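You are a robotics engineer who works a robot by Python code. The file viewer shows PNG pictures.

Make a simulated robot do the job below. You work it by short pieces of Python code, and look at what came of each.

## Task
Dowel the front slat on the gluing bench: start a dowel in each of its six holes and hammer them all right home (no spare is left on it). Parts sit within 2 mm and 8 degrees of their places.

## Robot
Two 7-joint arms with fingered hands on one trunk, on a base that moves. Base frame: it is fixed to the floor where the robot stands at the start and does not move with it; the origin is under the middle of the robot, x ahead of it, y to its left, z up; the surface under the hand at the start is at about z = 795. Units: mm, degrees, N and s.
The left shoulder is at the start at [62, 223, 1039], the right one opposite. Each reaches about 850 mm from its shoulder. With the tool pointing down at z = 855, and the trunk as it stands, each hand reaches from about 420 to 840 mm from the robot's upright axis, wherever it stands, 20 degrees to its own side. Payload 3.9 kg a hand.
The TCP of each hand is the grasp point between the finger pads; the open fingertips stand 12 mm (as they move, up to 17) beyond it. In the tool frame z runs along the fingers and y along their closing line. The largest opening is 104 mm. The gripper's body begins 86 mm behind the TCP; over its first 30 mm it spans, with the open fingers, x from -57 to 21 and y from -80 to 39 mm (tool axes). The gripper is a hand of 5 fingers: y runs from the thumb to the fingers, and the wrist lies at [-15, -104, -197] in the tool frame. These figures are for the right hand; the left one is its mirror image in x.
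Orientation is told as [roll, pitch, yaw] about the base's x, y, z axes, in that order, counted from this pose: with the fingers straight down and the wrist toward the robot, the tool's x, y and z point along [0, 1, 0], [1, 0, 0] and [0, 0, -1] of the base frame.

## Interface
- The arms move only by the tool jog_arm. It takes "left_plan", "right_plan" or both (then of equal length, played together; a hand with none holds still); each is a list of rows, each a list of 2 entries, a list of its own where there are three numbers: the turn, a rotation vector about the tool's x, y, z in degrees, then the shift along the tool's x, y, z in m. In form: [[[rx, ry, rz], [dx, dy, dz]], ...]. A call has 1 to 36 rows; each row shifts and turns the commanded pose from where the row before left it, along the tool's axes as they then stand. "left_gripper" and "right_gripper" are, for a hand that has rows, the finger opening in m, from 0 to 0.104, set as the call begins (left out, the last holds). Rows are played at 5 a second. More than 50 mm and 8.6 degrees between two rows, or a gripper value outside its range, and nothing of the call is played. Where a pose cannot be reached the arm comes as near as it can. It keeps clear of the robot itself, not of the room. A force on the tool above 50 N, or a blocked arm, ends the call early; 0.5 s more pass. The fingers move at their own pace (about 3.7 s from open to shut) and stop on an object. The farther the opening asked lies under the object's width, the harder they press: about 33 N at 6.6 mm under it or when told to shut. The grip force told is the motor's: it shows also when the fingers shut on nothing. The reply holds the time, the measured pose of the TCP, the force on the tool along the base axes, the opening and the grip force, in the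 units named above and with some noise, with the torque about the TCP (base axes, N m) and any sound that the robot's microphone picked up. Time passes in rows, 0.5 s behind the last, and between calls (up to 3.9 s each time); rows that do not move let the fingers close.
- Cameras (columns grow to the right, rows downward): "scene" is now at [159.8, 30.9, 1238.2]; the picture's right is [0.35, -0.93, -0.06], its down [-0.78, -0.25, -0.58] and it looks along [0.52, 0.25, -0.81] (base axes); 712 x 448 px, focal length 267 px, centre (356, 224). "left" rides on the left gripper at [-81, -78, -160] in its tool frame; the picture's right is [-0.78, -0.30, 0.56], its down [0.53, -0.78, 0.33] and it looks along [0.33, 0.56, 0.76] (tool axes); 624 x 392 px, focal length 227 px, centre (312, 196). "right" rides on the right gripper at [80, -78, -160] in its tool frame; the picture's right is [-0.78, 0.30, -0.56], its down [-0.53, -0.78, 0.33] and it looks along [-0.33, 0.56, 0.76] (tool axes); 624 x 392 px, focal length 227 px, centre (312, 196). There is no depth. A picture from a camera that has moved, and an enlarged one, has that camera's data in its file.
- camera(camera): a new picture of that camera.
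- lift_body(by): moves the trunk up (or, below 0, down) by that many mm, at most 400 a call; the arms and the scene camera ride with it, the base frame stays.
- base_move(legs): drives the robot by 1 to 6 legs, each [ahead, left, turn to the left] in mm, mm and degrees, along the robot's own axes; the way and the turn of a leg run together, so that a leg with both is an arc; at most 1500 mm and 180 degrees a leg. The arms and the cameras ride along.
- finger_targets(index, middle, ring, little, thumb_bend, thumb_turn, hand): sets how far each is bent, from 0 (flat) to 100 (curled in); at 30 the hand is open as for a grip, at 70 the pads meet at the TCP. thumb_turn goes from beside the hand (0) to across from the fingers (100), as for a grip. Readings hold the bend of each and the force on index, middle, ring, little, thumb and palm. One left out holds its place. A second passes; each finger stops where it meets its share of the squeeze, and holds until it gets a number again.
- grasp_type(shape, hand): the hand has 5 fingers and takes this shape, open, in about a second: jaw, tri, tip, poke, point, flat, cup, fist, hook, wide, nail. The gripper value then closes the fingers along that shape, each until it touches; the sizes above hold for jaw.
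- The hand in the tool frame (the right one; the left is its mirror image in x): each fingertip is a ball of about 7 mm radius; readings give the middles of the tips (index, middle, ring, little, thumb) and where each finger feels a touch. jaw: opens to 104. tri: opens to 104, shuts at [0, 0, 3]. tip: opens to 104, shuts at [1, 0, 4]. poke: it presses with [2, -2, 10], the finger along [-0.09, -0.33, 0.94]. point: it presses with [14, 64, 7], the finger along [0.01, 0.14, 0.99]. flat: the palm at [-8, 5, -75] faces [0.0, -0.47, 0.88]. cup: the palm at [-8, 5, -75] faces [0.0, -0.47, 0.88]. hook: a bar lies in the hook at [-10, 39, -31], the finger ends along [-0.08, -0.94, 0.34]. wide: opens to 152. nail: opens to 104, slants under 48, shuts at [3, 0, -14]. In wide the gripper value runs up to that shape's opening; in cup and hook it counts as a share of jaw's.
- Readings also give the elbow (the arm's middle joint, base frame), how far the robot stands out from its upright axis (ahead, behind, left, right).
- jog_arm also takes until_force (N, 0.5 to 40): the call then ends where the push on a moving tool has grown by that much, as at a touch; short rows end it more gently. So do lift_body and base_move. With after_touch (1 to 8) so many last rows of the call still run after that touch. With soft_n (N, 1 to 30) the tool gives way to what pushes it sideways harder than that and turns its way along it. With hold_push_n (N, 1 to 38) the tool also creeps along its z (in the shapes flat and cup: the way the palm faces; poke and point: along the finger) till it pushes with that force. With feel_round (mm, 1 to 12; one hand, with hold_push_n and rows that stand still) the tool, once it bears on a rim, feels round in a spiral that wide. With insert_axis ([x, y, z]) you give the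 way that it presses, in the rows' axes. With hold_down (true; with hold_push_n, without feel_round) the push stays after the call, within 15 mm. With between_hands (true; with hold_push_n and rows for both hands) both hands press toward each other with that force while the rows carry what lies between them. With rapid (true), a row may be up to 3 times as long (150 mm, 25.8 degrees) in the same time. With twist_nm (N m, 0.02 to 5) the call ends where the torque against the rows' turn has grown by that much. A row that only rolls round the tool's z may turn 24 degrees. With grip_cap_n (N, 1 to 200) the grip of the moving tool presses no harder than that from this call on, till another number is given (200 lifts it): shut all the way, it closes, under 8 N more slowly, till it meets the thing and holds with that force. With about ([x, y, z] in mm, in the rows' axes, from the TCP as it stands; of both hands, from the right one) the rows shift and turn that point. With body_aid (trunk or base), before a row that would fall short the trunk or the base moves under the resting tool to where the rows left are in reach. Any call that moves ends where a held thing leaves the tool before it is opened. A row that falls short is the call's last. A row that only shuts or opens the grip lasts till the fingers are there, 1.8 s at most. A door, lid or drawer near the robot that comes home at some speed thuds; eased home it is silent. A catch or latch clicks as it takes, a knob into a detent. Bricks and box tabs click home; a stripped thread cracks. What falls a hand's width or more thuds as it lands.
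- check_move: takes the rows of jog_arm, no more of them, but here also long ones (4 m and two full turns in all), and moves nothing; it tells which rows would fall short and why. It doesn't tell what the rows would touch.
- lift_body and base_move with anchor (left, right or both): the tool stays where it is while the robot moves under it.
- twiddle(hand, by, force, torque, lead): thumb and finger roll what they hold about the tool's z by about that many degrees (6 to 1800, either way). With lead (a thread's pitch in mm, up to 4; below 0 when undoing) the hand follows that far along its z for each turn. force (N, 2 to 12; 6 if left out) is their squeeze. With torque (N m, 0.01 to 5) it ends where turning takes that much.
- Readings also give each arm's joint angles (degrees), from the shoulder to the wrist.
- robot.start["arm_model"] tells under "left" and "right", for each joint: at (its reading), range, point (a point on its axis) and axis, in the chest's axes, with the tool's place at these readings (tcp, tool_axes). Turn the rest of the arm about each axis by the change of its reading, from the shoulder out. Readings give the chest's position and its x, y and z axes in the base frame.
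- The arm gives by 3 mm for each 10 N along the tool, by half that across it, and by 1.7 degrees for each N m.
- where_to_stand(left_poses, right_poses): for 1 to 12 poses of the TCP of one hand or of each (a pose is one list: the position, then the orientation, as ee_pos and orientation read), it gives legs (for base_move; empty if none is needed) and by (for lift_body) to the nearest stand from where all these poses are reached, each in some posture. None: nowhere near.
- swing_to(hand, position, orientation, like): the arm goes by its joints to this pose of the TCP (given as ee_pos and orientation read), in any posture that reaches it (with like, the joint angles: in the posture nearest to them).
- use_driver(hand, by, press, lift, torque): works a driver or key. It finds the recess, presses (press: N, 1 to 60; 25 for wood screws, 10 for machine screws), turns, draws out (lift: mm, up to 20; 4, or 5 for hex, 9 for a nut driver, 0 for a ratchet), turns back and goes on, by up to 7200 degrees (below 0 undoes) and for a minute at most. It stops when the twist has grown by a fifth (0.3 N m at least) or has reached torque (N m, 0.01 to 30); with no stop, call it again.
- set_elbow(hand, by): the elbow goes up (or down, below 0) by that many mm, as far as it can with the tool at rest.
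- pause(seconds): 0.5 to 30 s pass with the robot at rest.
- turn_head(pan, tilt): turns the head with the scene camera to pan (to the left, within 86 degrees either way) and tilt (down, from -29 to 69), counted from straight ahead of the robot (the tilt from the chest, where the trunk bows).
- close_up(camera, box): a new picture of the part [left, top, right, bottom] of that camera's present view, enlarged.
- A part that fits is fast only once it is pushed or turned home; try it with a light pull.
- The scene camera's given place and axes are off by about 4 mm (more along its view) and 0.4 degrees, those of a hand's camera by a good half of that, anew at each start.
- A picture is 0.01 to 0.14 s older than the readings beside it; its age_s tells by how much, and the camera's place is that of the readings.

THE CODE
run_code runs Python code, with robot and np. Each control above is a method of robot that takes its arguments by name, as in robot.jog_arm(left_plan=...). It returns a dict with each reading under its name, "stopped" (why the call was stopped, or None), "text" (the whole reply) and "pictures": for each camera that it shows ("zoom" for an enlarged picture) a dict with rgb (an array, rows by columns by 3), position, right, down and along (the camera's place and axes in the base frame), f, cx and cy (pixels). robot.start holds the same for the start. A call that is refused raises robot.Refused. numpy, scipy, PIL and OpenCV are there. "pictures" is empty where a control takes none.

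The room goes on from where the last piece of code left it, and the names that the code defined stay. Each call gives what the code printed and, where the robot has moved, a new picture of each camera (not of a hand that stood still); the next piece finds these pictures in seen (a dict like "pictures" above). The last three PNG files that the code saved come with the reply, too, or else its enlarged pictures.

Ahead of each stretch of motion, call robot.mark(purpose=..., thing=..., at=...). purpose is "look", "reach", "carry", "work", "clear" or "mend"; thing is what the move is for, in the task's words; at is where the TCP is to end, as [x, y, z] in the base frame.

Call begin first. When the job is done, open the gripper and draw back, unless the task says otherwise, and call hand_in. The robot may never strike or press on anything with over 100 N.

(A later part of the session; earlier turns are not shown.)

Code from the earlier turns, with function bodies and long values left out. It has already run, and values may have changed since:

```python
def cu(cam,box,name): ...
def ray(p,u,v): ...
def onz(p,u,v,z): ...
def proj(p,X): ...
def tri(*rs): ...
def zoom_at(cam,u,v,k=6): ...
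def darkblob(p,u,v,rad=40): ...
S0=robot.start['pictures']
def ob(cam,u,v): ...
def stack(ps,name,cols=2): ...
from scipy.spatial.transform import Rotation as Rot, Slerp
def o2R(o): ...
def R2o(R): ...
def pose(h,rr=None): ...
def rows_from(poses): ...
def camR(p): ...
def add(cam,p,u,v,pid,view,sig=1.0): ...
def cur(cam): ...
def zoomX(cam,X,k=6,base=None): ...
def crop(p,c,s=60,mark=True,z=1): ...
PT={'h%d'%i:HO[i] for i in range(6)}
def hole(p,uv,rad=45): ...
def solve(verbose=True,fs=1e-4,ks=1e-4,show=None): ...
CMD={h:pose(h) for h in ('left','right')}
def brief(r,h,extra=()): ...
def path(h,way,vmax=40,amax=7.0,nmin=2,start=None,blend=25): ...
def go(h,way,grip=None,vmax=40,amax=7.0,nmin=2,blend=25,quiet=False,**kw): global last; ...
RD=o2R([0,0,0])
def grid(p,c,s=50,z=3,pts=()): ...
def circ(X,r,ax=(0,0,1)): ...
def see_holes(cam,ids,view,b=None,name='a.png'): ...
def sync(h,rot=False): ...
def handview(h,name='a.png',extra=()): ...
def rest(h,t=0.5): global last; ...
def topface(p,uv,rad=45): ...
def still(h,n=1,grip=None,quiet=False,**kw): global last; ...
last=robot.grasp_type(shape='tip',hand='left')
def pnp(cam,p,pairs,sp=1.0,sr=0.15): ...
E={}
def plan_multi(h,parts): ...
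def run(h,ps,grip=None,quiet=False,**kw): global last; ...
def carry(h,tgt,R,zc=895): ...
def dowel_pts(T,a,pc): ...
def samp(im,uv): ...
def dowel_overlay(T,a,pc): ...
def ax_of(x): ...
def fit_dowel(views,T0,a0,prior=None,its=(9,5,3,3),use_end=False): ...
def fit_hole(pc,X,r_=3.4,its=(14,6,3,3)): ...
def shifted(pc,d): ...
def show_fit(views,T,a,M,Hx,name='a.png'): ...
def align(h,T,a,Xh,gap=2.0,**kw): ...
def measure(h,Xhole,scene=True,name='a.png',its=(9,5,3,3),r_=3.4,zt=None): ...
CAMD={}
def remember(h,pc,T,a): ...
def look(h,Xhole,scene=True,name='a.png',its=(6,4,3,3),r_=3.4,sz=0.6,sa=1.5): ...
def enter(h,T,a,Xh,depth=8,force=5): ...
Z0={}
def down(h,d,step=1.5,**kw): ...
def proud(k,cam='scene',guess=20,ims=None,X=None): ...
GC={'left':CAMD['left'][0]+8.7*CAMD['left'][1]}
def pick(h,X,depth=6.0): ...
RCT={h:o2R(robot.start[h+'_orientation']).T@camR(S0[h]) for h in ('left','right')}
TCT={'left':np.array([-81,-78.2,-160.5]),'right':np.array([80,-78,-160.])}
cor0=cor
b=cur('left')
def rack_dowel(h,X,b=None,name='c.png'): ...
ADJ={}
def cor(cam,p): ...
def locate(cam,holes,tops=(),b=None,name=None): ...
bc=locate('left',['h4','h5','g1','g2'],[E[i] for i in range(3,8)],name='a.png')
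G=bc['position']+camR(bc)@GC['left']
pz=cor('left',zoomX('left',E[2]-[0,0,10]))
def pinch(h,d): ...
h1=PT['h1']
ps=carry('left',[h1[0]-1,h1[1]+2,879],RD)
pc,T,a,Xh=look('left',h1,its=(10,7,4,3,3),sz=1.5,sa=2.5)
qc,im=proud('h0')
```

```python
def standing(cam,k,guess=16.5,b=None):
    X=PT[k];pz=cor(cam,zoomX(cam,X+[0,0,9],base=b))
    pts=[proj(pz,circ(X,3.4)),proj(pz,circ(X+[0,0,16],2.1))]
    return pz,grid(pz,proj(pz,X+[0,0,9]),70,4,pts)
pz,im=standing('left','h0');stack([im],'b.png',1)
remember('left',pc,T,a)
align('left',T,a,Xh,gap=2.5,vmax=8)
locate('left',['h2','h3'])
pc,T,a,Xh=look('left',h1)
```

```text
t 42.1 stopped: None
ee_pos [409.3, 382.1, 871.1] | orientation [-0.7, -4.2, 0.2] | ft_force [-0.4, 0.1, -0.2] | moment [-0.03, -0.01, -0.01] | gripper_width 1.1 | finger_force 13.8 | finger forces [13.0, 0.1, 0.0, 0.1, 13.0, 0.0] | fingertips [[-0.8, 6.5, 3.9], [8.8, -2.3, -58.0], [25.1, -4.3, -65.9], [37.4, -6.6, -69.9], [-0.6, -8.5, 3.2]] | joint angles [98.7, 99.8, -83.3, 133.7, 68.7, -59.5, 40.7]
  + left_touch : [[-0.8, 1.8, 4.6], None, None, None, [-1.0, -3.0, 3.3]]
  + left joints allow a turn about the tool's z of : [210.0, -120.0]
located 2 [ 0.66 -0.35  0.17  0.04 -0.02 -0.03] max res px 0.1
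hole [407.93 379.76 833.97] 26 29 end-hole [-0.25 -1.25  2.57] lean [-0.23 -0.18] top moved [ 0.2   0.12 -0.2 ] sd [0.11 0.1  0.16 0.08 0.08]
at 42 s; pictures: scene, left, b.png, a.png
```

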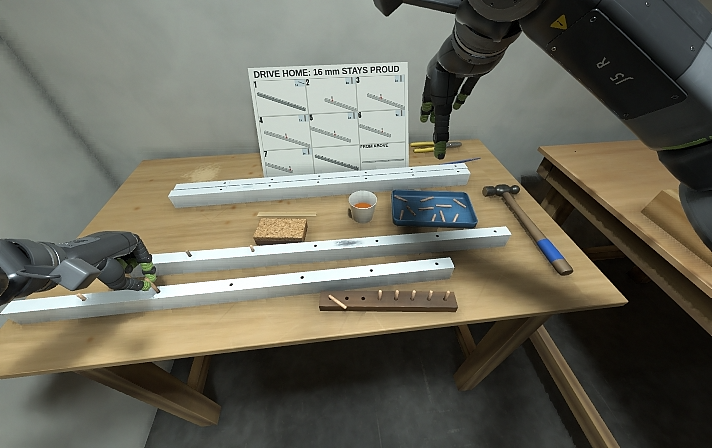

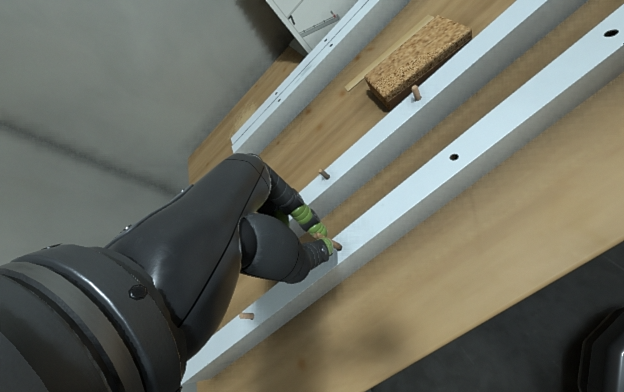

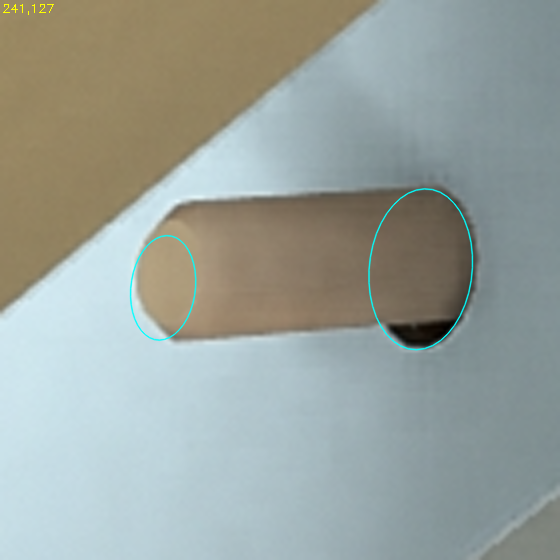

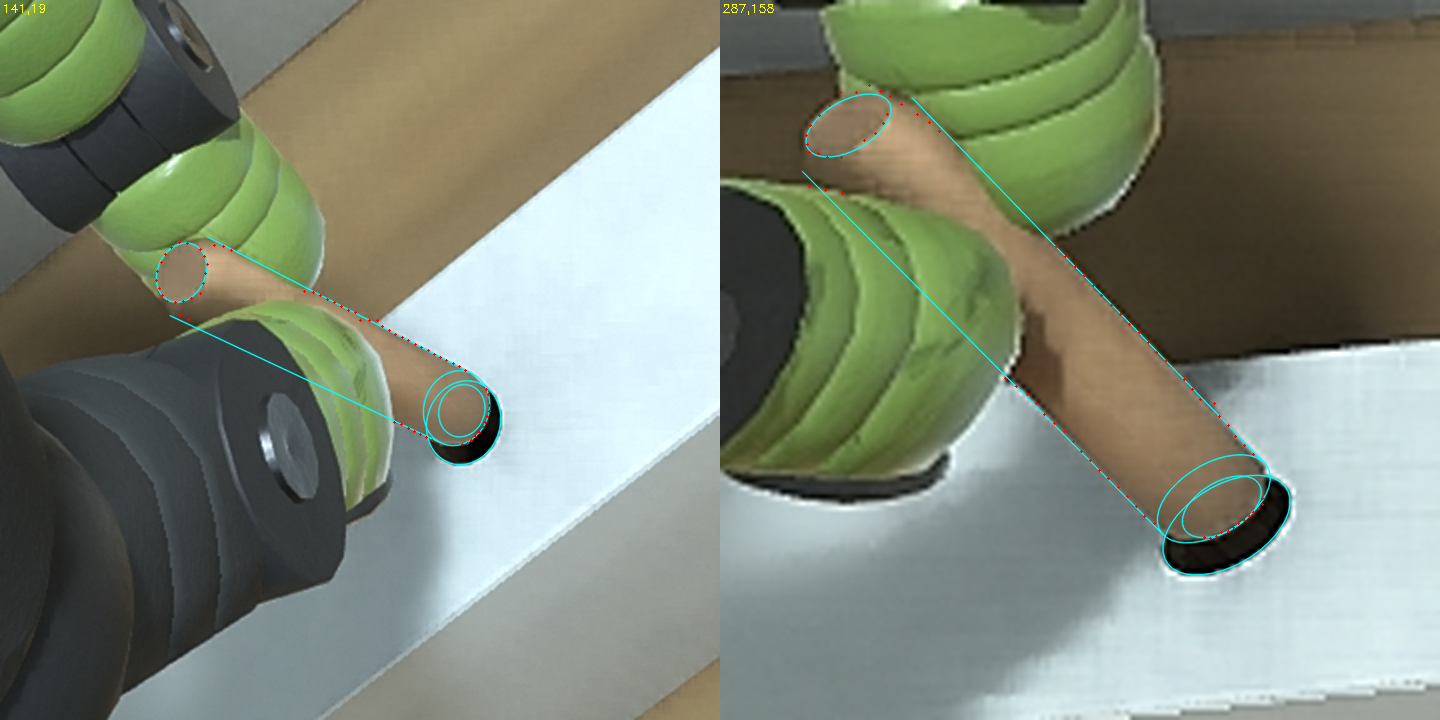

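```python
remember('left',pc,T,a)
robot.mark(purpose='work',thing='start the dowel in the second hole',at=[409.5,383,846])
enter('left',T,a,Xh,depth=26,force=5)
print(last['text'])
p=handview('left');q=zoomX('scene',h1+[0,0,20]);stack([q],'b.png',1)
```

```text
t 46.5 stopped: stopped in row 20 (left hand): the force on the tool changed by as much as was asked; the commanded pose now lies on the row's line, as far along as the tool got
ee_pos [408.2, 382.2, 848.0] | orientation [-0.7, -4.2, 0.2] | ft_force [0.1, 0.1, 1.8] | moment [-0.01, -0.03, -0.01] | gripper_width 0.0 | finger_force 14.3 | finger forces [13.5, 0.1, 0.0, 0.0, 15.3, 0.1] | fingertips [[-0.8, 6.5, 3.9], [8.8, -2.3, -58.0], [25.1, -4.3, -65.9], [37.4, -6.6, -69.9], [0.3, -8.2, 2.4]] | joint angles [95.8, 99.8, -86.0, 133.6, 64.2, -55.6, 42.7]
  + left_touch : [[-1.3, 2.5, 4.0], None, None, None, [-0.9, -4.5, 3.3]]
  + left joints allow a turn about the tool's z of : [210.0, -120.0]
  + stopped in row 20 (left hand) : the force on the tool changed by as much as was asked; the commanded pose now lies on the row's line, as far along as the tool got
TCP is 20.53189417516171 mm past the height at which the end is level with the slat
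time_s: 46.5
left_ee_pos: [408.2, 382.2, 848.0]
left_orientation: [-0.7, -4.2, 0.2]
left_ft_force: [0.1, 0.1, 1.8]
left_moment: [-0.01, -0.03, -0.01]
left_gripper_width: 0.0
left_finger_force: 14.3
left_shape: tip
left_bend: [69.0, 100.0, 100.0, 100.0, 69.0, 100.0]
left_finger forces: [13.5, 0.1, 0.0, 0.0, 15.3, 0.1]
left_fingertips: [[-0.8, 6.5, 3.9], [8.8, -2.3, -58.0], [25.1, -4.3, -65.9], [37.4, -6.6, -69.9], [0.3, -8.2, 2.4]]
left_touch: [[-1.3, 2.5, 4.0], -, -, -, [-0.9, -4.5, 3.3]]
left_joint angles: [95.8, 99.8, -86.0, 133.6, 64.2, -55.6, 42.7]
left_elbow: [24.6, 549.8, 1043.6]
right_ee_pos: [568.7, -87.1, 1066.8]
right_orientation: [-0.1, 0.1, -0.1]
right_ft_force: [0.4, 0.0, 0.8]
right_moment: [0.0, 0.01, 0.01]
right_gripper_width: 103.6
right_finger_force: 0.0
right_shape: jaw
right_bend: [30.0, 30.0, 30.0, 30.0, 30.0, 97.0]
right_finger forces: [0.0, 0.0, 0.0, 0.0, 0.1, 0.1]
right_fingertips: [[5.9, 57.7, 3.1], [-10.9, 58.8, 3.7], [-27.9, 59.8, 0.2], [-43.2, 56.8, -19.8], [0.0, -59.0, 1.5]]
right_joint angles: [112.4, 24.5, -64.5, 89.6, -113.4, 103.2, -122.9]
right_elbow: [359.0, -342.3, 1112.5]
left joints allow a turn about the tool's z of: [210.0, -120.0]
trunk travel left (down, up): [-165.0, 227.0]
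robot x, y, heading: [-0.7, 0.4, 0.3]
stands out: [645.0, 427.0, 617.0, 417.0]
chest position: [23.5, 1.9, 1045.7]
chest axes: [[0.983, -0.0002, -0.1835], [0.0, 1.0, -0.0014], [0.1835, 0.0013, 0.983]]
head pan, tilt: [2.9, 33.9]
stopped in row 20 (left hand): the force on the tool changed by as much as was asked; the commanded pose now lies on the row's line, as far along as the tool got
at 47 s; pictures: scene, left, a.png, b.png
```

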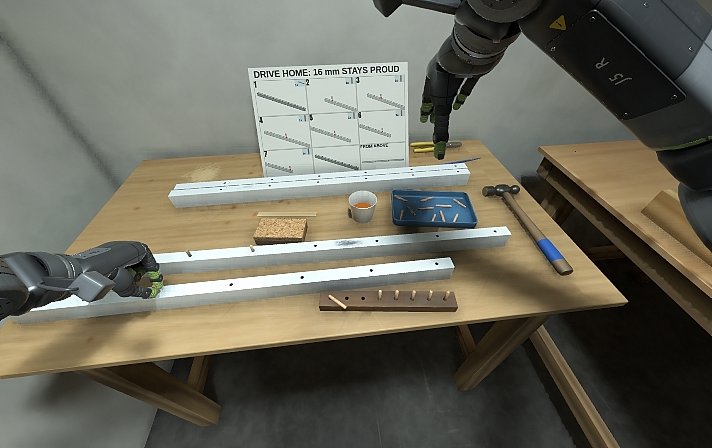

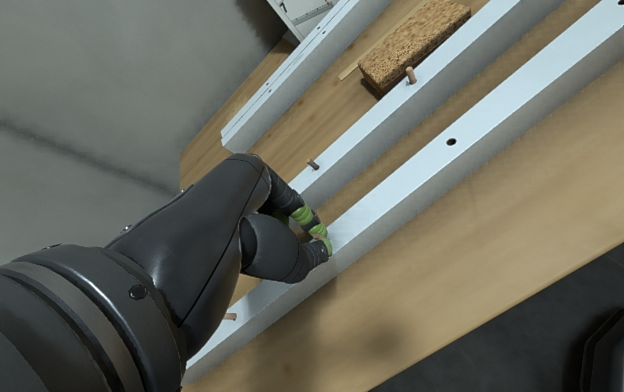

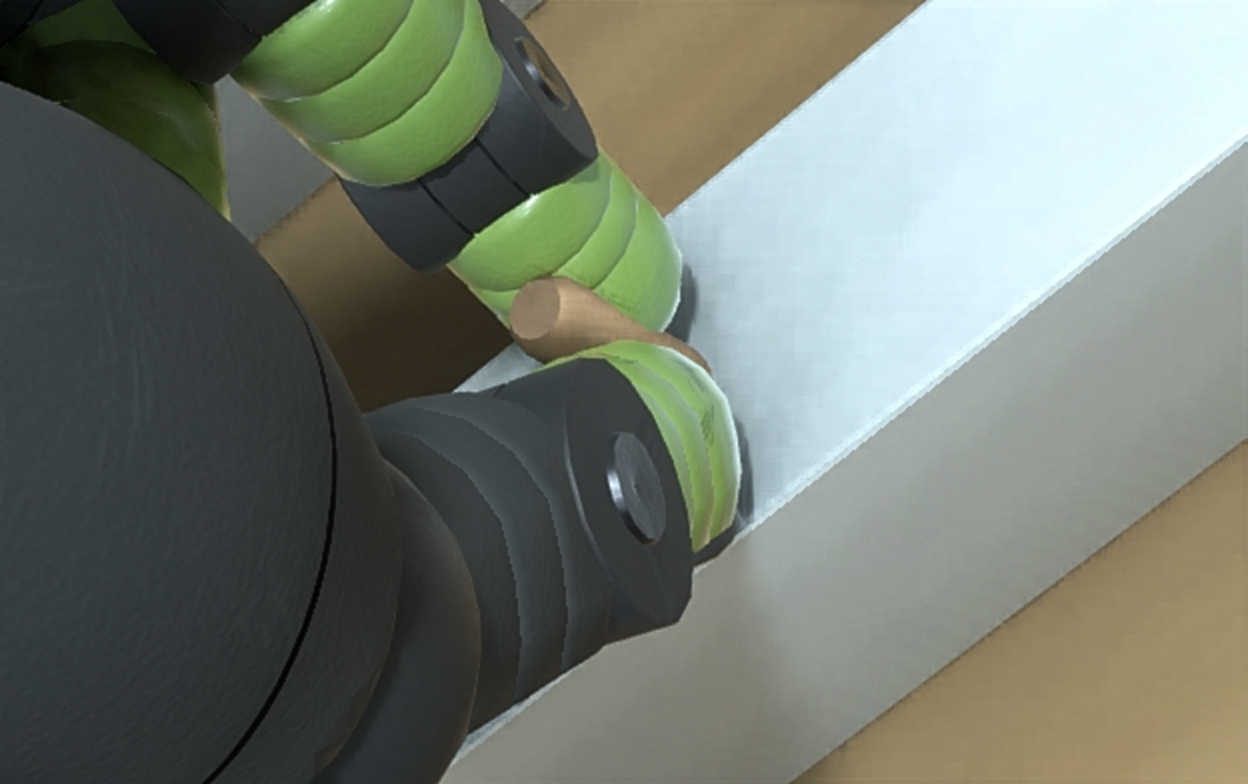

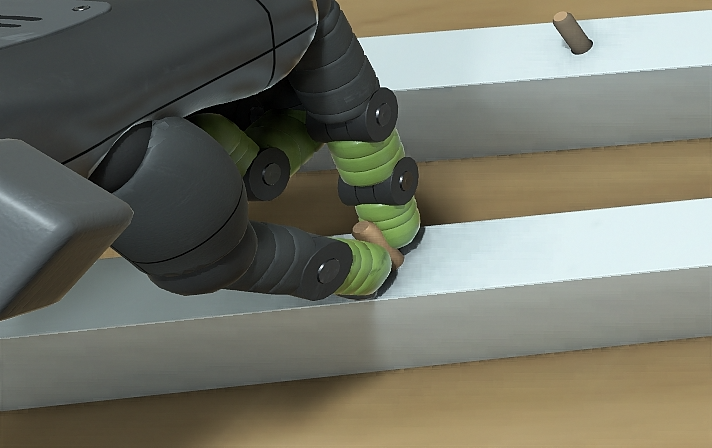

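```python
def letgo(h,what):
    c=pose(h)[0]
    robot.mark(purpose='clear',thing=what,at=[float(c[0]),float(c[1]),float(c[2]+40)])
    still(h,1,grip=15,quiet=True);print(last[h+'_finger forces'],last[h+'_ft_force'],[l for l in last['text'].split('\n') if 'sound' in l])
def to_rack(h,X,off,R=RD):
    robot.mark(purpose='reach',thing='dowel in the rack',at=[float(X[0]+off[0]),float(X[1]+off[1]),835])
    c,Rc=CMD[h];tg=np.array([X[0]+off[0],X[1]+off[1],858])
    d=c[:2]-tg[:2];d=8*d/np.linalg.norm(d)
    run(h,plan_multi(h,[([(c+[0,0,45],Rc),(tg+[d[0],d[1],28],R),(tg,R)],dict(vmax=36,blend=20))]))
letgo('left','dowel in the second hole')
to_rack('left',E[3],(0,2.5))
bc=locate('left',['h5','g1','g2','g3'],[E[i] for i in range(4,8)],name='a.png')
G=bc['position']+camR(bc)@GC['left'];print(E[3]-G,G-pose('left')[0])
def showrack(h,X,G,name='b.png'):
    pz=cor(h,zoomX(h,X-[0,0,10]))
    stack([grid(pz,proj(pz,X-[0,0,10]),110,3,dowel_overlay(X,np.array([0,0,-1.]),pz)+[proj(pz,G)])],name,1)
showrack('left',E[3],G)
```

```text
[0.1, 0.0, 0.0, 0.1, 0.1, 0.0] [-0.6, 0.1, 0.2] []
t 52.3 stopped: None
ee_pos [425.0, -14.8, 855.9] | orientation [0.1, -0.4, -0.3] | ft_force [-0.2, 0.6, 0.3] | moment [0.03, -0.02, -0.01] | gripper_width 16.3 | finger_force 0.1 | finger forces [0.0, 0.0, 0.0, 0.0, 0.1, 0.0] | fingertips [[-0.9, 14.8, 4.5], [9.0, -3.5, -48.1], [25.6, -6.9, -55.2], [36.2, -9.3, -62.3], [0.1, -15.3, 3.4]] | joint angles [103.6, 16.4, -89.5, 122.3, 56.9, -99.1, 102.7]
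  + left joints allow a turn about the tool's z of : [180.0, -80.0]
located 7 [ 2.26 -0.68  0.6  -0.32  0.01  0.1 ] max res px 3.0
[ -1.76   0.18 -15.46] [ 3.99 -3.9  -1.14]
at 52 s; pictures: scene, left, a.png, b.png
```

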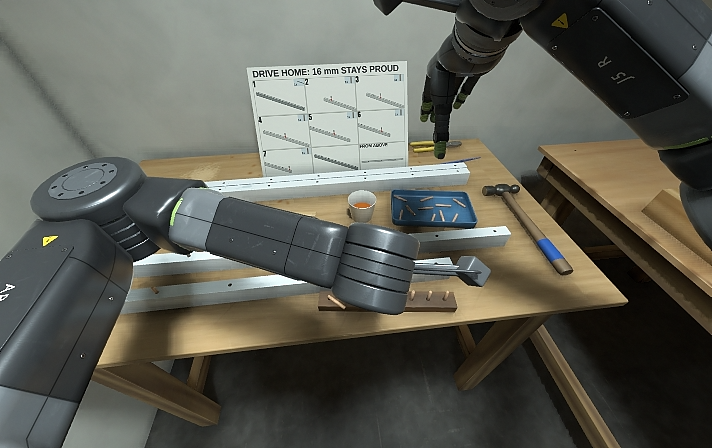

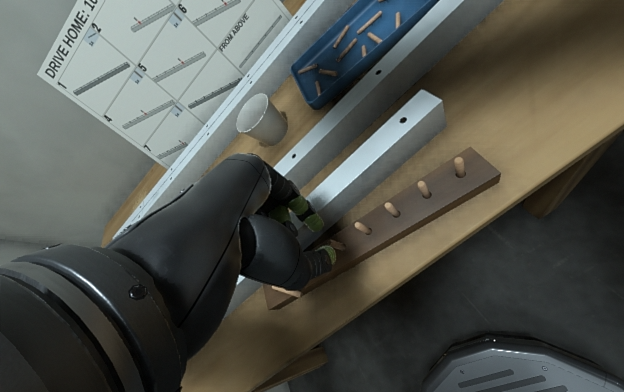

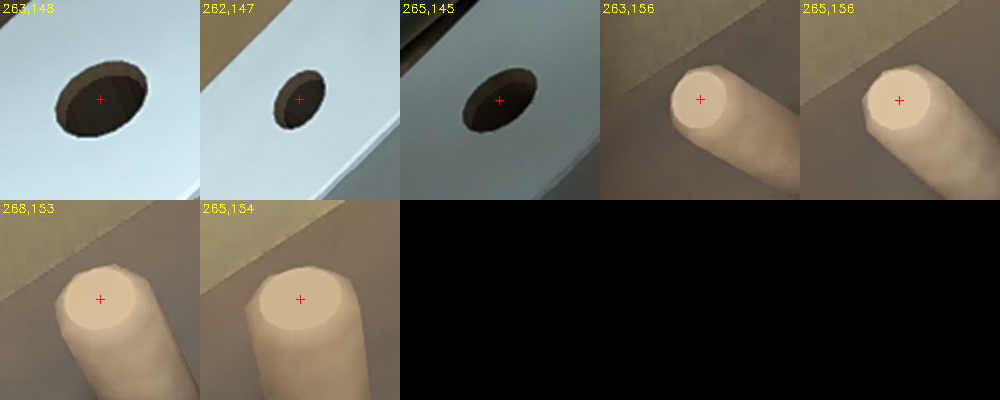

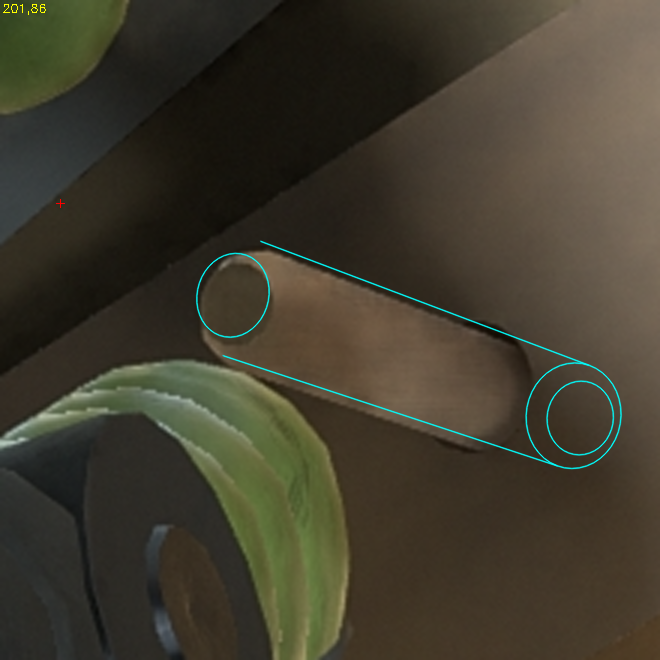

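```python
def descend_pinch(h,d):
    c0,Rc=CMD[h];d=np.array(d,float)
    go(h,[(c0+[d[0],d[1],d[2]*.3],Rc),(c0+d,Rc)],vmax=13,blend=4,quiet=True)
    assert not last['stopped'] and max(last[h+'_finger forces'])<1
    still(h,1,grip=0,grip_cap_n=7.5)
    f=last[h+'_finger forces'];assert f[0]>4 and f[4]>4
    t=last[h+'_touch'];assert 3.5<t[0][1]-t[4][1]<8
descend_pinch('left',[-3.2,0.35,-21.5])
h2=PT['h2']
robot.mark(purpose='carry',thing='dowel to the third hole of the front slat',at=[float(h2[0]),float(h2[1]+2),850])
run('left',carry('left',[h2[0],h2[1]+2,877],o2R([0,-2,0])),grip=0,grip_cap_n=12)
CAMD['left']=(GC['left']-6*RCT['left'][2],RCT['left'][2].copy())
locate('left',['h3','h4','g0'])
pc,T,a,Xh=look('left',h2,its=(10,7,4,3,3),sz=1.5,sa=2.5)
pz,im=standing('left','h1');stack([im],'b.png',1)
```

```text
t 54.7 stopped: None
ee_pos [423.1, -16.2, 834.4] | orientation [0.1, -0.4, -0.3] | ft_force [1.3, -0.1, 0.0] | moment [0.01, -0.03, -0.01] | gripper_width 4.2 | finger_force 7.3 | finger forces [6.6, 0.0, 0.0, 0.0, 6.4, 0.1] | fingertips [[-1.7, 9.3, 3.9], [8.7, -4.0, -52.7], [24.3, -7.1, -60.6], [36.3, -8.0, -65.9], [0.1, -6.7, 2.5]] | joint angles [101.3, 16.2, -91.8, 122.8, 53.6, -98.4, 104.0]
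  + left_mean force : [0.09, -0.28, 0.1]
  + left_touch : [[-0.7, 4.4, 3.7], None, None, None, [-0.8, -1.9, 3.2]]
  + right_mean force : [0.12, 0.07, 0.01]
  + left joints allow a turn about the tool's z of : [190.0, -80.0]
t 58.8 stopped: None
ee_pos [430.2, 256.7, 876.8] | orientation [-0.1, -2.2, 0.1] | ft_force [0.1, 0.7, 1.0] | moment [-0.01, -0.02, 0.01] | gripper_width 2.0 | finger_force 12.1 | finger forces [11.2, 0.1, 0.0, 0.1, 11.2, 0.1] | fingertips [[-0.5, 8.0, 5.3], [8.6, -1.0, -58.5], [24.5, -3.7, -65.7], [36.8, -6.0, -69.8], [-1.6, -6.4, 3.9]] | joint angles [101.8, 74.6, -83.8, 138.9, 60.1, -78.0, 67.0]
  + left_touch : [[-1.1, 3.7, 4.1], None, None, None, [-0.9, -1.7, 2.5]]
  + left joints allow a turn about the tool's z of : [230.0, -100.0]
located 3 [0.63 1.43 1.32 0.   0.02 0.01] max res px 1.1
hole [428.87 254.41 833.97] 34 37 end-hole [ 2.09 -1.17  7.83] lean [0.6 0.3] top moved [ 0.39 -1.16  1.47] sd [0.3  0.28 0.51 0.11 0.1 ]
at 59 s; pictures: scene, left, a.png, b.png
```

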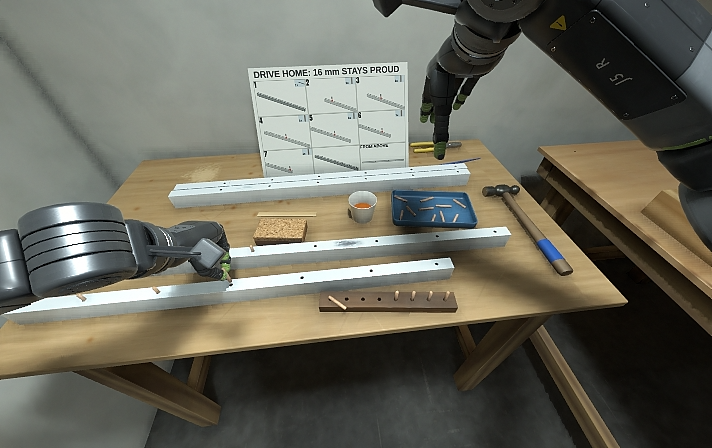

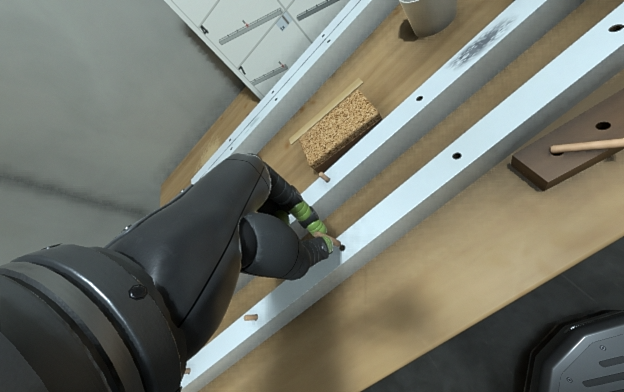

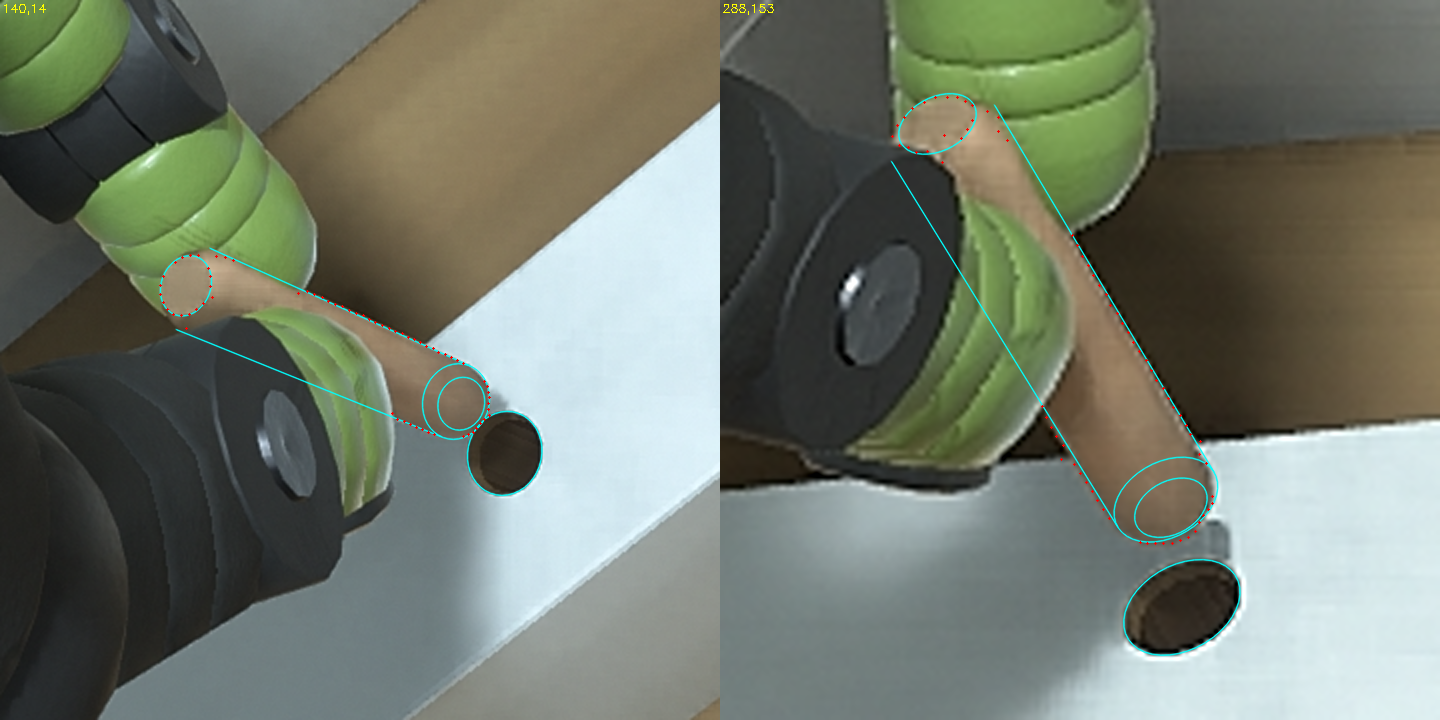

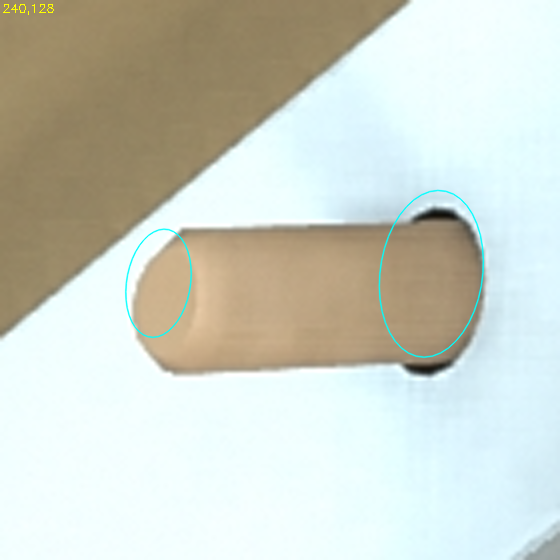

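```python
remember('left',pc,T,a)
align('left',T,a,Xh,gap=2.5,vmax=8)
locate('left',['h3','h4','g0'])
pc,T,a,Xh=look('left',h2)
```

```text
t 59.6 stopped: None
ee_pos [427.5, 257.3, 870.3] | orientation [-0.1, -1.7, 0.1] | ft_force [0.6, 0.0, 0.1] | moment [0.0, -0.01, 0.03] | gripper_width 2.0 | finger_force 11.7 | finger forces [11.2, 0.0, 0.0, 0.1, 11.3, 0.0] | fingertips [[-0.5, 8.0, 5.3], [8.6, -1.0, -58.5], [24.5, -3.7, -65.7], [36.8, -6.0, -69.8], [-1.6, -6.4, 3.9]] | joint angles [101.0, 75.1, -84.1, 139.0, 59.7, -77.4, 66.9]
  + left_touch : [[-1.4, 4.0, 3.7], None, None, None, [-1.0, -1.4, 2.6]]
  + left joints allow a turn about the tool's z of : [230.0, -100.0]
located 2 [ 0.61 -1.05  0.49  0.04  0.03 -0.09] max res px 0.4
hole [428.98 253.77 833.97] 26 28 end-hole [0.17 0.21 1.58] lean [0.18 0.15] top moved [-0.17 -0.24  0.45] sd [0.26 0.24 0.45 0.1  0.1 ]
at 60 s; pictures: scene, left, a.png
```

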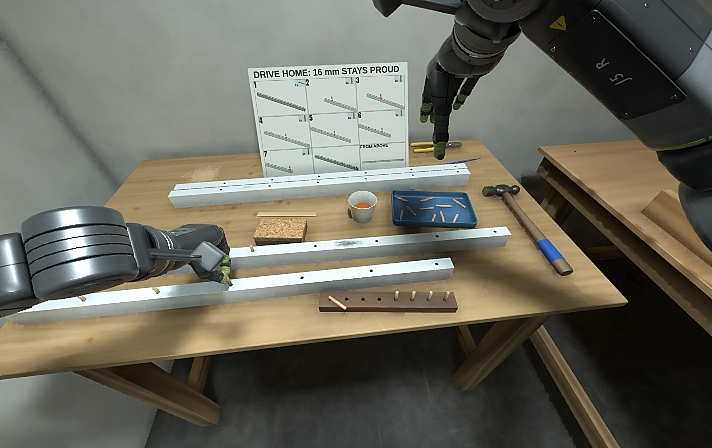

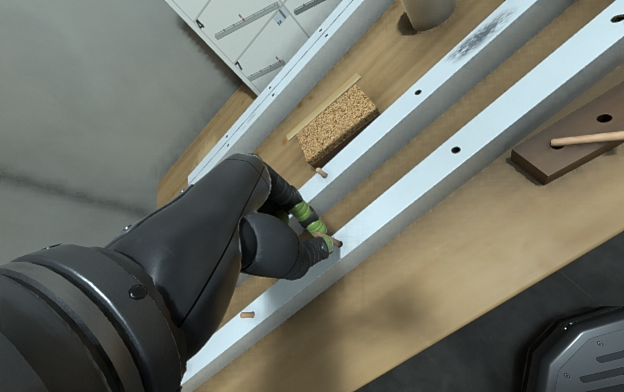

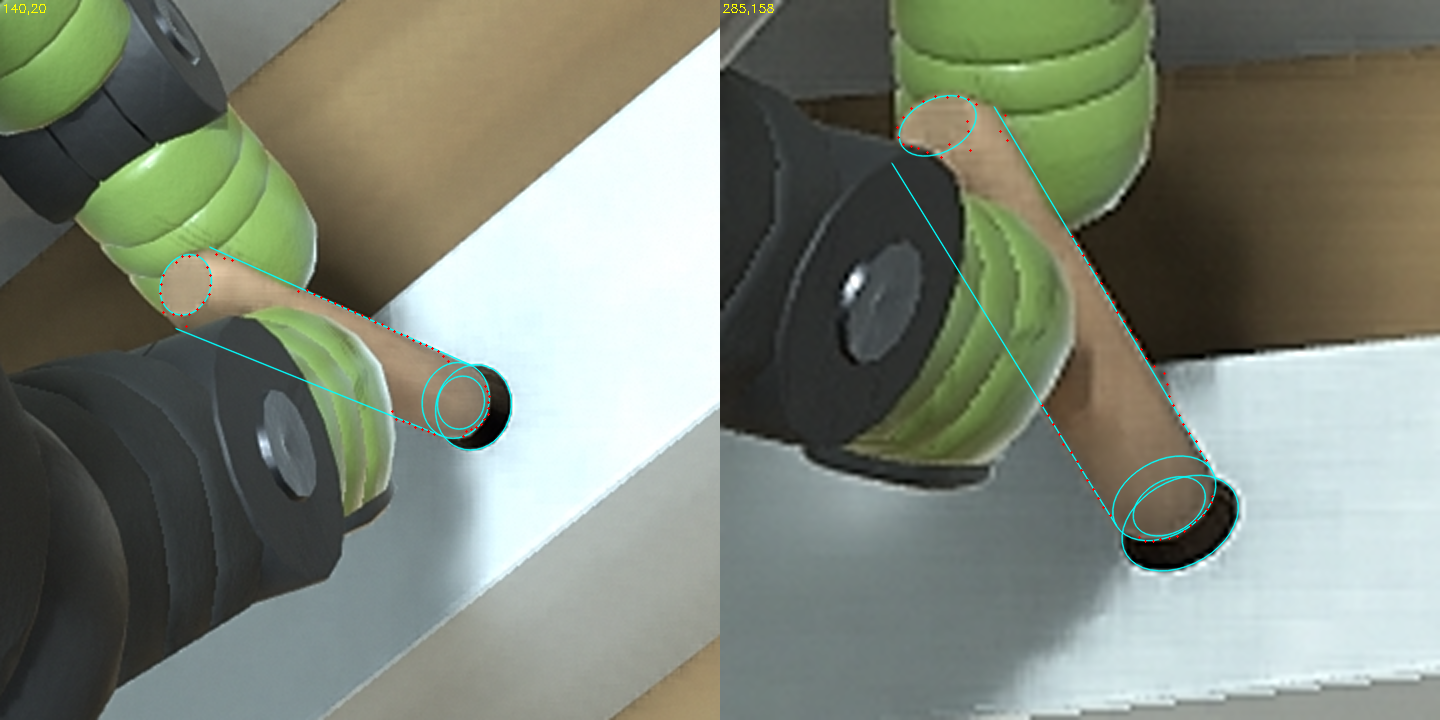

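```python
def enter(h,T,a,Xh,depth=19,force=4):
    c,Rc=CMD[h];e=T+a*40-Xh
    ps=[(c,Rc)];z=0;tot=e[2]+depth
    while z<tot-1e-6:
        z=min(tot,z+(1.5 if z<e[2]+2 else 3.0));ps.append((c+[-e[0],-e[1],-z],Rc))
    z0=pose(h)[0][2]-e[2];Z0[h]=z0
    run(h,ps,until_force=force)
    print('depth',z0-pose(h)[0][2])
robot.mark(purpose='work',thing='start the dowel in the third hole',at=[427.5,257,850])
enter('left',T,a,Xh)
p=handview('left')
bs=locate('scene',['h3','h4','h5','g0','g1','g2','g3'])
qf=cor('scene',zoomX('scene',[416,58,815]))
A0=np.array([404.6,41.6,815.]);a0=np.array([427.1,74.1,815.])-A0;a0/=np.linalg.norm(a0)
stack([grid(qf,proj(qf,[416,58,815]),100,4,dowel_overlay(A0,a0,qf))],'b.png',1)
ims=[]
for i in range(4,8):
    q=cor('scene',zoomX('scene',E[i]));c,n=topface(q,proj(q,E[i]));print(i,n,onz(q,*c,839.3)-E[i]);ims.append(grid(q,c,40,3,[c]))
stack(ims,'c.png',4)
```

```text
t 61.8 stopped: None
ee_pos [426.8, 257.3, 849.9] | orientation [-0.1, -1.7, 0.1] | ft_force [1.4, -0.9, 0.6] | moment [0.04, -0.01, -0.01] | gripper_width 2.0 | finger_force 11.8 | finger forces [11.4, 0.0, 0.0, 0.1, 10.6, 0.0] | fingertips [[-0.5, 8.0, 5.3], [8.6, -1.0, -58.5], [24.5, -3.7, -65.7], [36.8, -6.0, -69.8], [-1.6, -6.4, 3.9]] | joint angles [98.0, 75.4, -85.7, 139.4, 55.5, -75.5, 68.3]
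  + left_touch : [[-0.8, 3.9, 4.0], None, None, None, [-1.1, -1.6, 3.2]]
  + left joints allow a turn about the tool's z of : [230.0, -100.0]
depth 18.821638870975335
located 7 [ 0.23  0.05  0.06 -0.    0.    0.01] max res px 0.5
4 8100 [0.19 0.03 0.  ]
5 8100 [0.03 0.02 0.  ]
6 8100 [0.27 0.04 0.  ]
7 8100 [ 0.3  -0.03  0.  ]
at 62 s; pictures: scene, left, a.png, b.png, c.png
```

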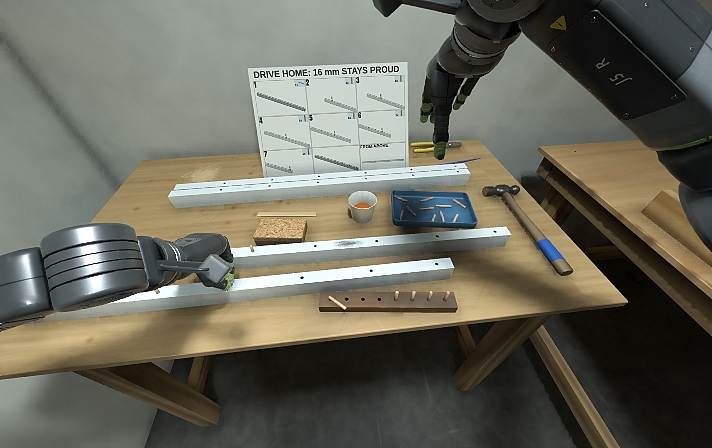

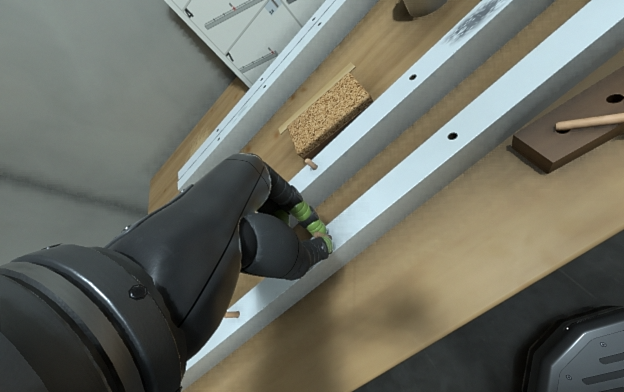

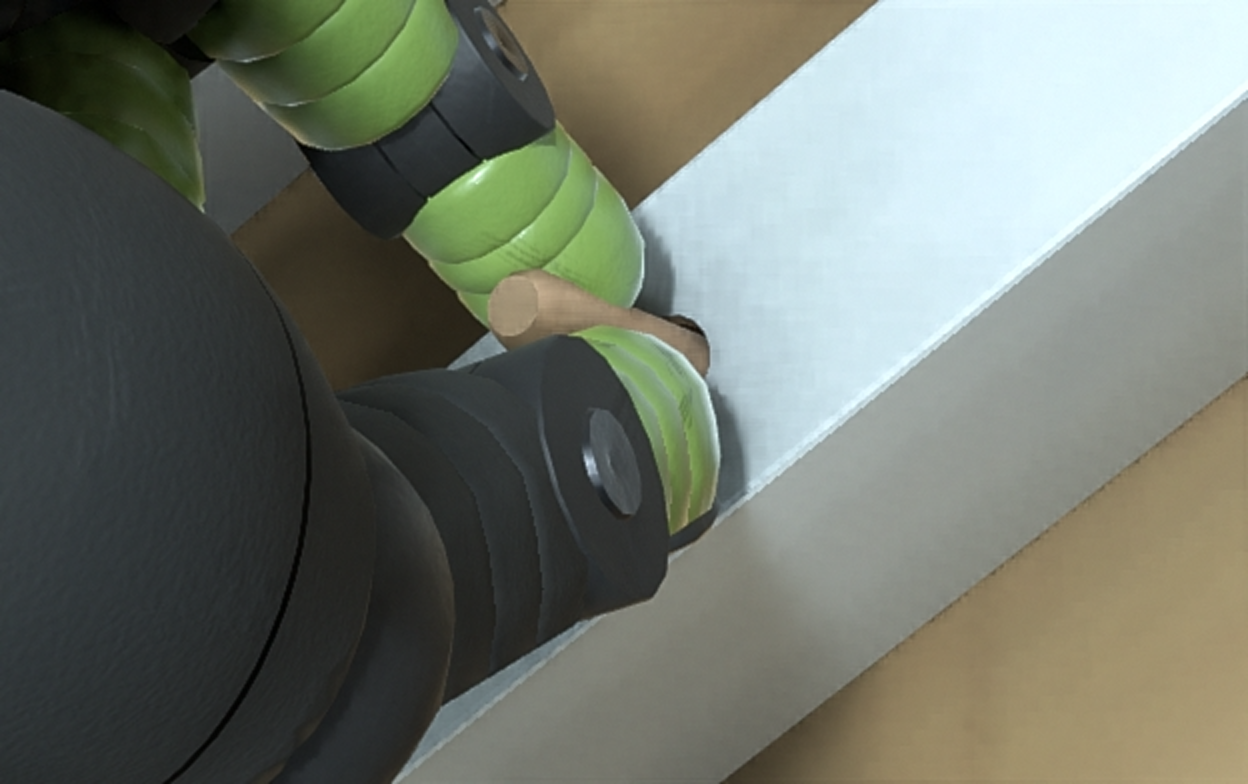

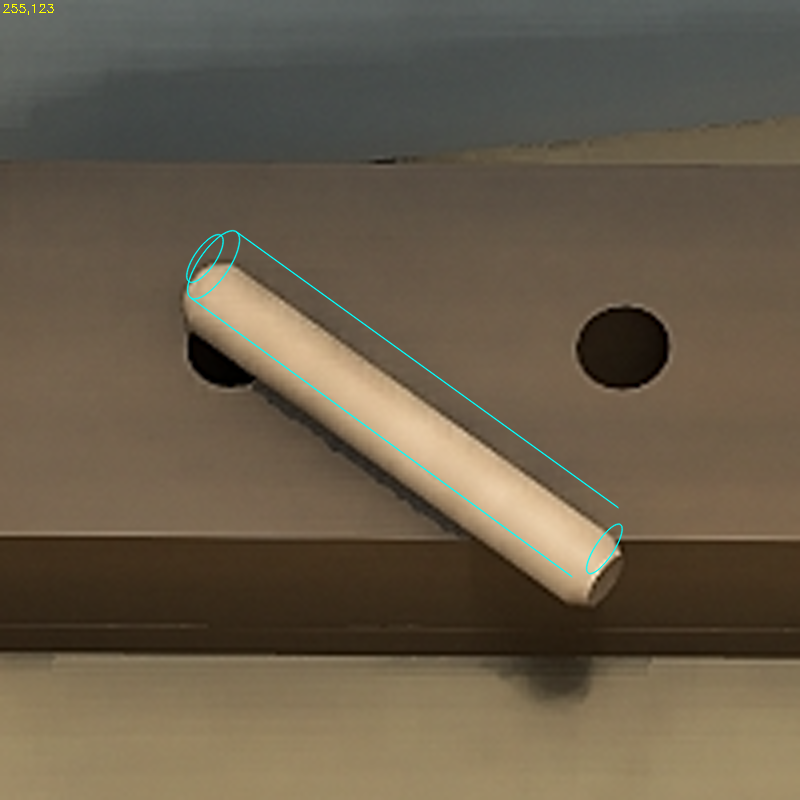

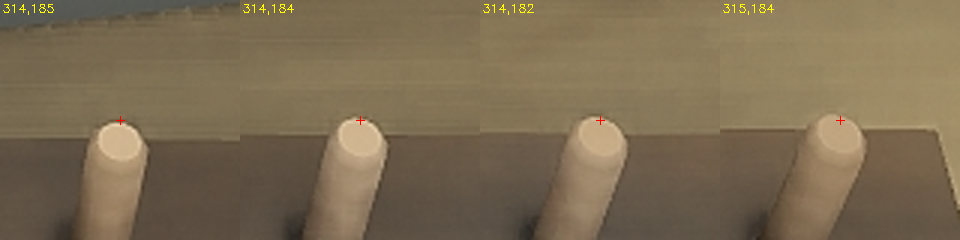

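```python
bl=locate('left',['h3','g0'])
ql=cor('left',zoomX('left',[418,66,815]))
# rack holes for the height of its top
c1,n1=hole(qf,np.array([255,123])+np.array([623,347])/4,30)
ql2=cor('left',zoomX('left',[422,41.5,812]));c2,n2=hole(ql2,proj(ql2,[422,41.5,812]),90)
print('rack hole 1',tri(ray(qf,*c1),ray(ql2,*c2)),n1,n2)
A1=np.array([402,41.8,815.])
Tf,af,M,sd=fit_dowel([qf],A1,a0*[1,1,0]+[0,0,-1e-3],its=()) if False else (None,)*4
o=np.array([255,123])
pa=onz(qf,*(o+np.array([604,579])/4),815);pb=onz(qf,*(o+np.array([206,289])/4),815);print(pa,pb,np.linalg.norm(pa-pb))
print('rack front edge',onz(qf,*(o+np.array([100,536])/4),812),onz(qf,*(o+np.array([750,541])/4),812),'back',onz(qf,*(o+np.array([400,163])/4),812),'foot',onz(qf,*(o+np.array([400,657])/4),795.5))
sc_=cor('scene',cur('scene'))
print('bench edge',[onz(sc_,u,v,795.5) for u,v in ((10,375),(300,338),(620,299))])
print('slat edges at h3')
q=cor('scene',zoomX('scene',[440,90,825]));stack([q],'a.png',1);Qs=q
stack([ql,ql2],'b.png',1)
```

```text
located 2 [ 0.03 -0.75 -0.18 -0.06  0.04 -0.04] max res px 0.4
rack hole 1 (array([422.96,  41.64, 812.36]), [np.float64(0.1), np.float64(0.1)]) 364 4529
[402.2   41.43 815.  ] [424.77  74.08 815.  ] 39.68380294413556
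rack front edge [405.4   79.95 812.  ] [407.39  30.9  812.  ] back [438.29  60.57 812.  ] foot [405.17  58.1  795.5 ]
bench edge [array([274.62, 562.48, 795.5 ]), array([354.72, 117.35, 795.5 ]), array([ 457.9 , -475.73,  795.5 ])]
slat edges at h3
at 62 s; pictures: a.png, b.png
```

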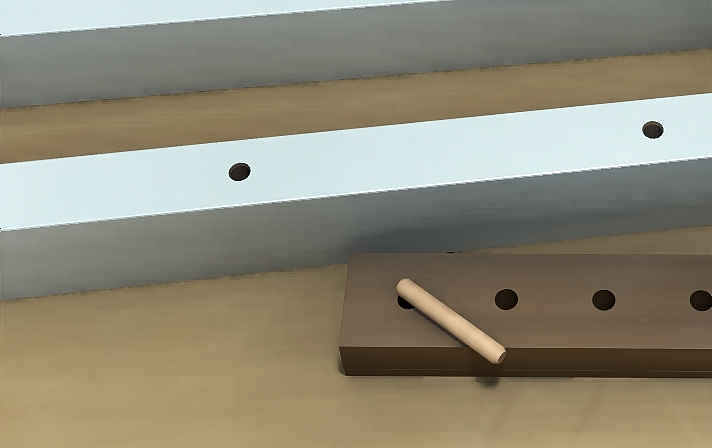

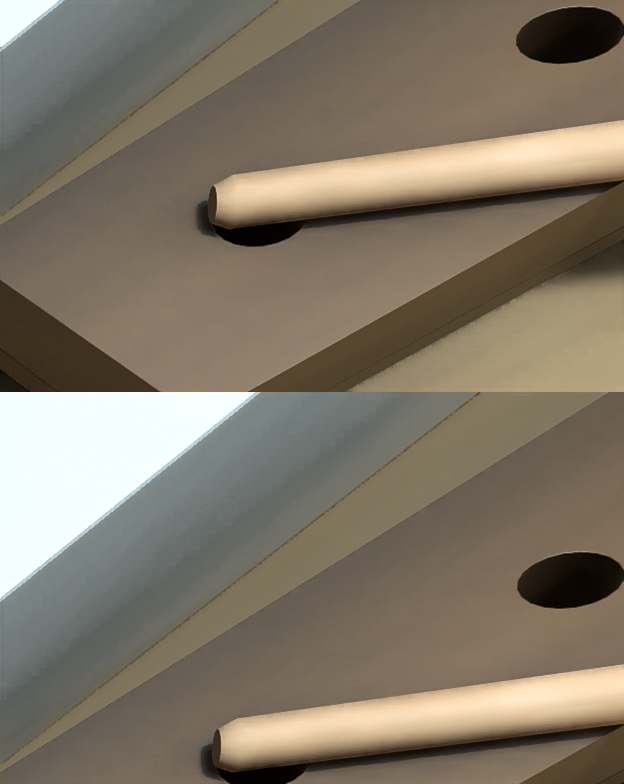

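```python
letgo('left','dowel in the third hole')
FA=np.array([402.0,41.4,815.4]);FB=np.array([424.7,74.2,815.4]);FM=(FA+FB)/2;u=(FB-FA)/np.linalg.norm(FB-FA)
yawf=-np.degrees(np.arctan2(u[0],u[1]));RF=o2R([0,0,yawf]);print(yawf,RF[:,0])
robot.mark(purpose='mend',thing='dowel that fell on the rack',at=[float(FM[0]),float(FM[1]),810])
c,Rc=CMD['left']
go('left',[(c+[0,0,42],Rc),([418,150,890],o2R([0,0,-18]))],vmax=36,quiet=True)
last=robot.grasp_type(shape='nail',hand='left');brief(last,'left')
go('left',[(FM+3*u+[0,0,55],RF)],grip=16,vmax=16,amax=3.5)
```

```text
[0.0, 0.0, 0.1, 0.1, 0.0, 0.0] [-0.1, 0.6, 0.1] []
-34.686069056993745 [0.57 0.82 0.  ]
t 66.0 stopped: None
ee_pos [417.2, 148.4, 889.7] | orientation [0.4, -0.2, -18.2] | ft_force [-0.4, -0.1, 0.8] | moment [-0.02, -0.04, -0.02] | gripper_width 92.3 | finger_force 0.2 | finger forces [0.0, 0.0, 0.1, 0.0, 0.0, 0.0] | fingertips [[0.4, 58.3, 1.9], [9.3, -2.3, -47.3], [25.4, -7.2, -54.4], [37.4, -7.7, -62.3], [-0.3, -58.3, 2.6]] | joint angles [104.5, 57.3, -82.6, 138.2, 65.9, -79.2, 65.0]
t 68.8 stopped: None
ee_pos [414.9, 60.9, 871.7] | orientation [0.3, -0.1, -34.7] | ft_force [0.0, -0.1, 0.3] | moment [0.02, -0.03, 0.0] | gripper_width 15.2 | finger_force 0.1 | finger forces [0.0, 0.0, 0.1, 0.1, 0.1, 0.0] | fingertips [[-3.3, 15.0, -14.1], [7.9, -3.5, -47.0], [23.8, -7.0, -54.2], [36.2, -8.1, -61.8], [-1.8, -16.1, -15.6]] | joint angles [101.9, 43.1, -84.6, 133.1, 63.6, -73.7, 58.9]
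  + left joints allow a turn about the tool's z of : [220.0, -150.0]
at 69 s; pictures: scene, left
```

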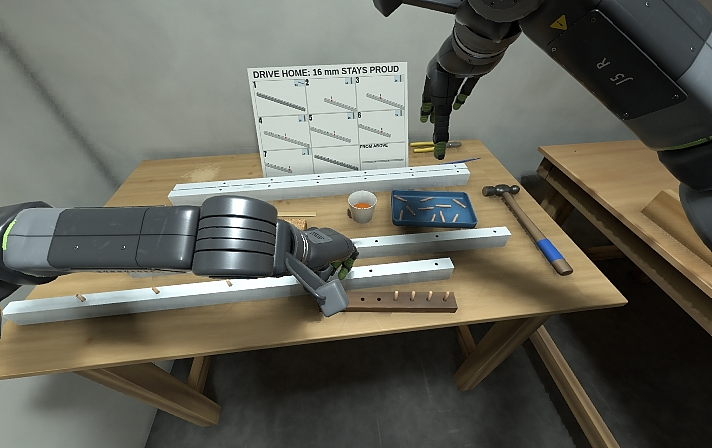

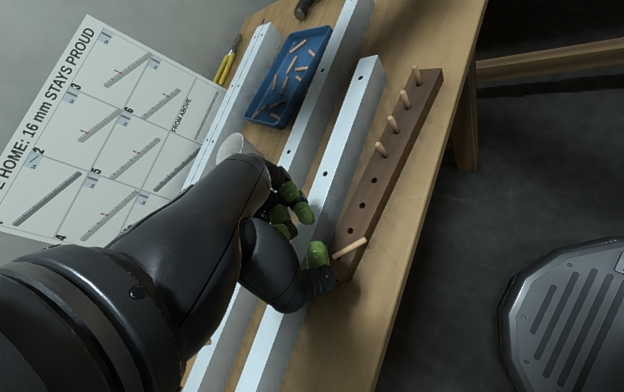

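```python
pp,RR=pose('left');Xc=pp+RR@np.array([-3,0,-14])
ims=[]
for cam,k in (('left',4),('scene',6)):
    q=zoomX(cam,Xc,k=k);pc=cor(cam,q);pts=[]
    for j in (0,4):
        X=pp+RR@np.array(last['left_fingertips'][j]);pts.append(proj(pc,circ(X,7,X-pc['position'])))
    ims.append(grid(q,proj(pc,Xc),195,3,pts))
stack([ims[0]],'a.png',1);stack([ims[1]],'b.png',1)
br=cur('right');print(proj(br,Xc));stack([br],'c.png',1)
```

```text
[  2.68 357.35]
at 69 s; pictures: a.png, b.png, c.png
```

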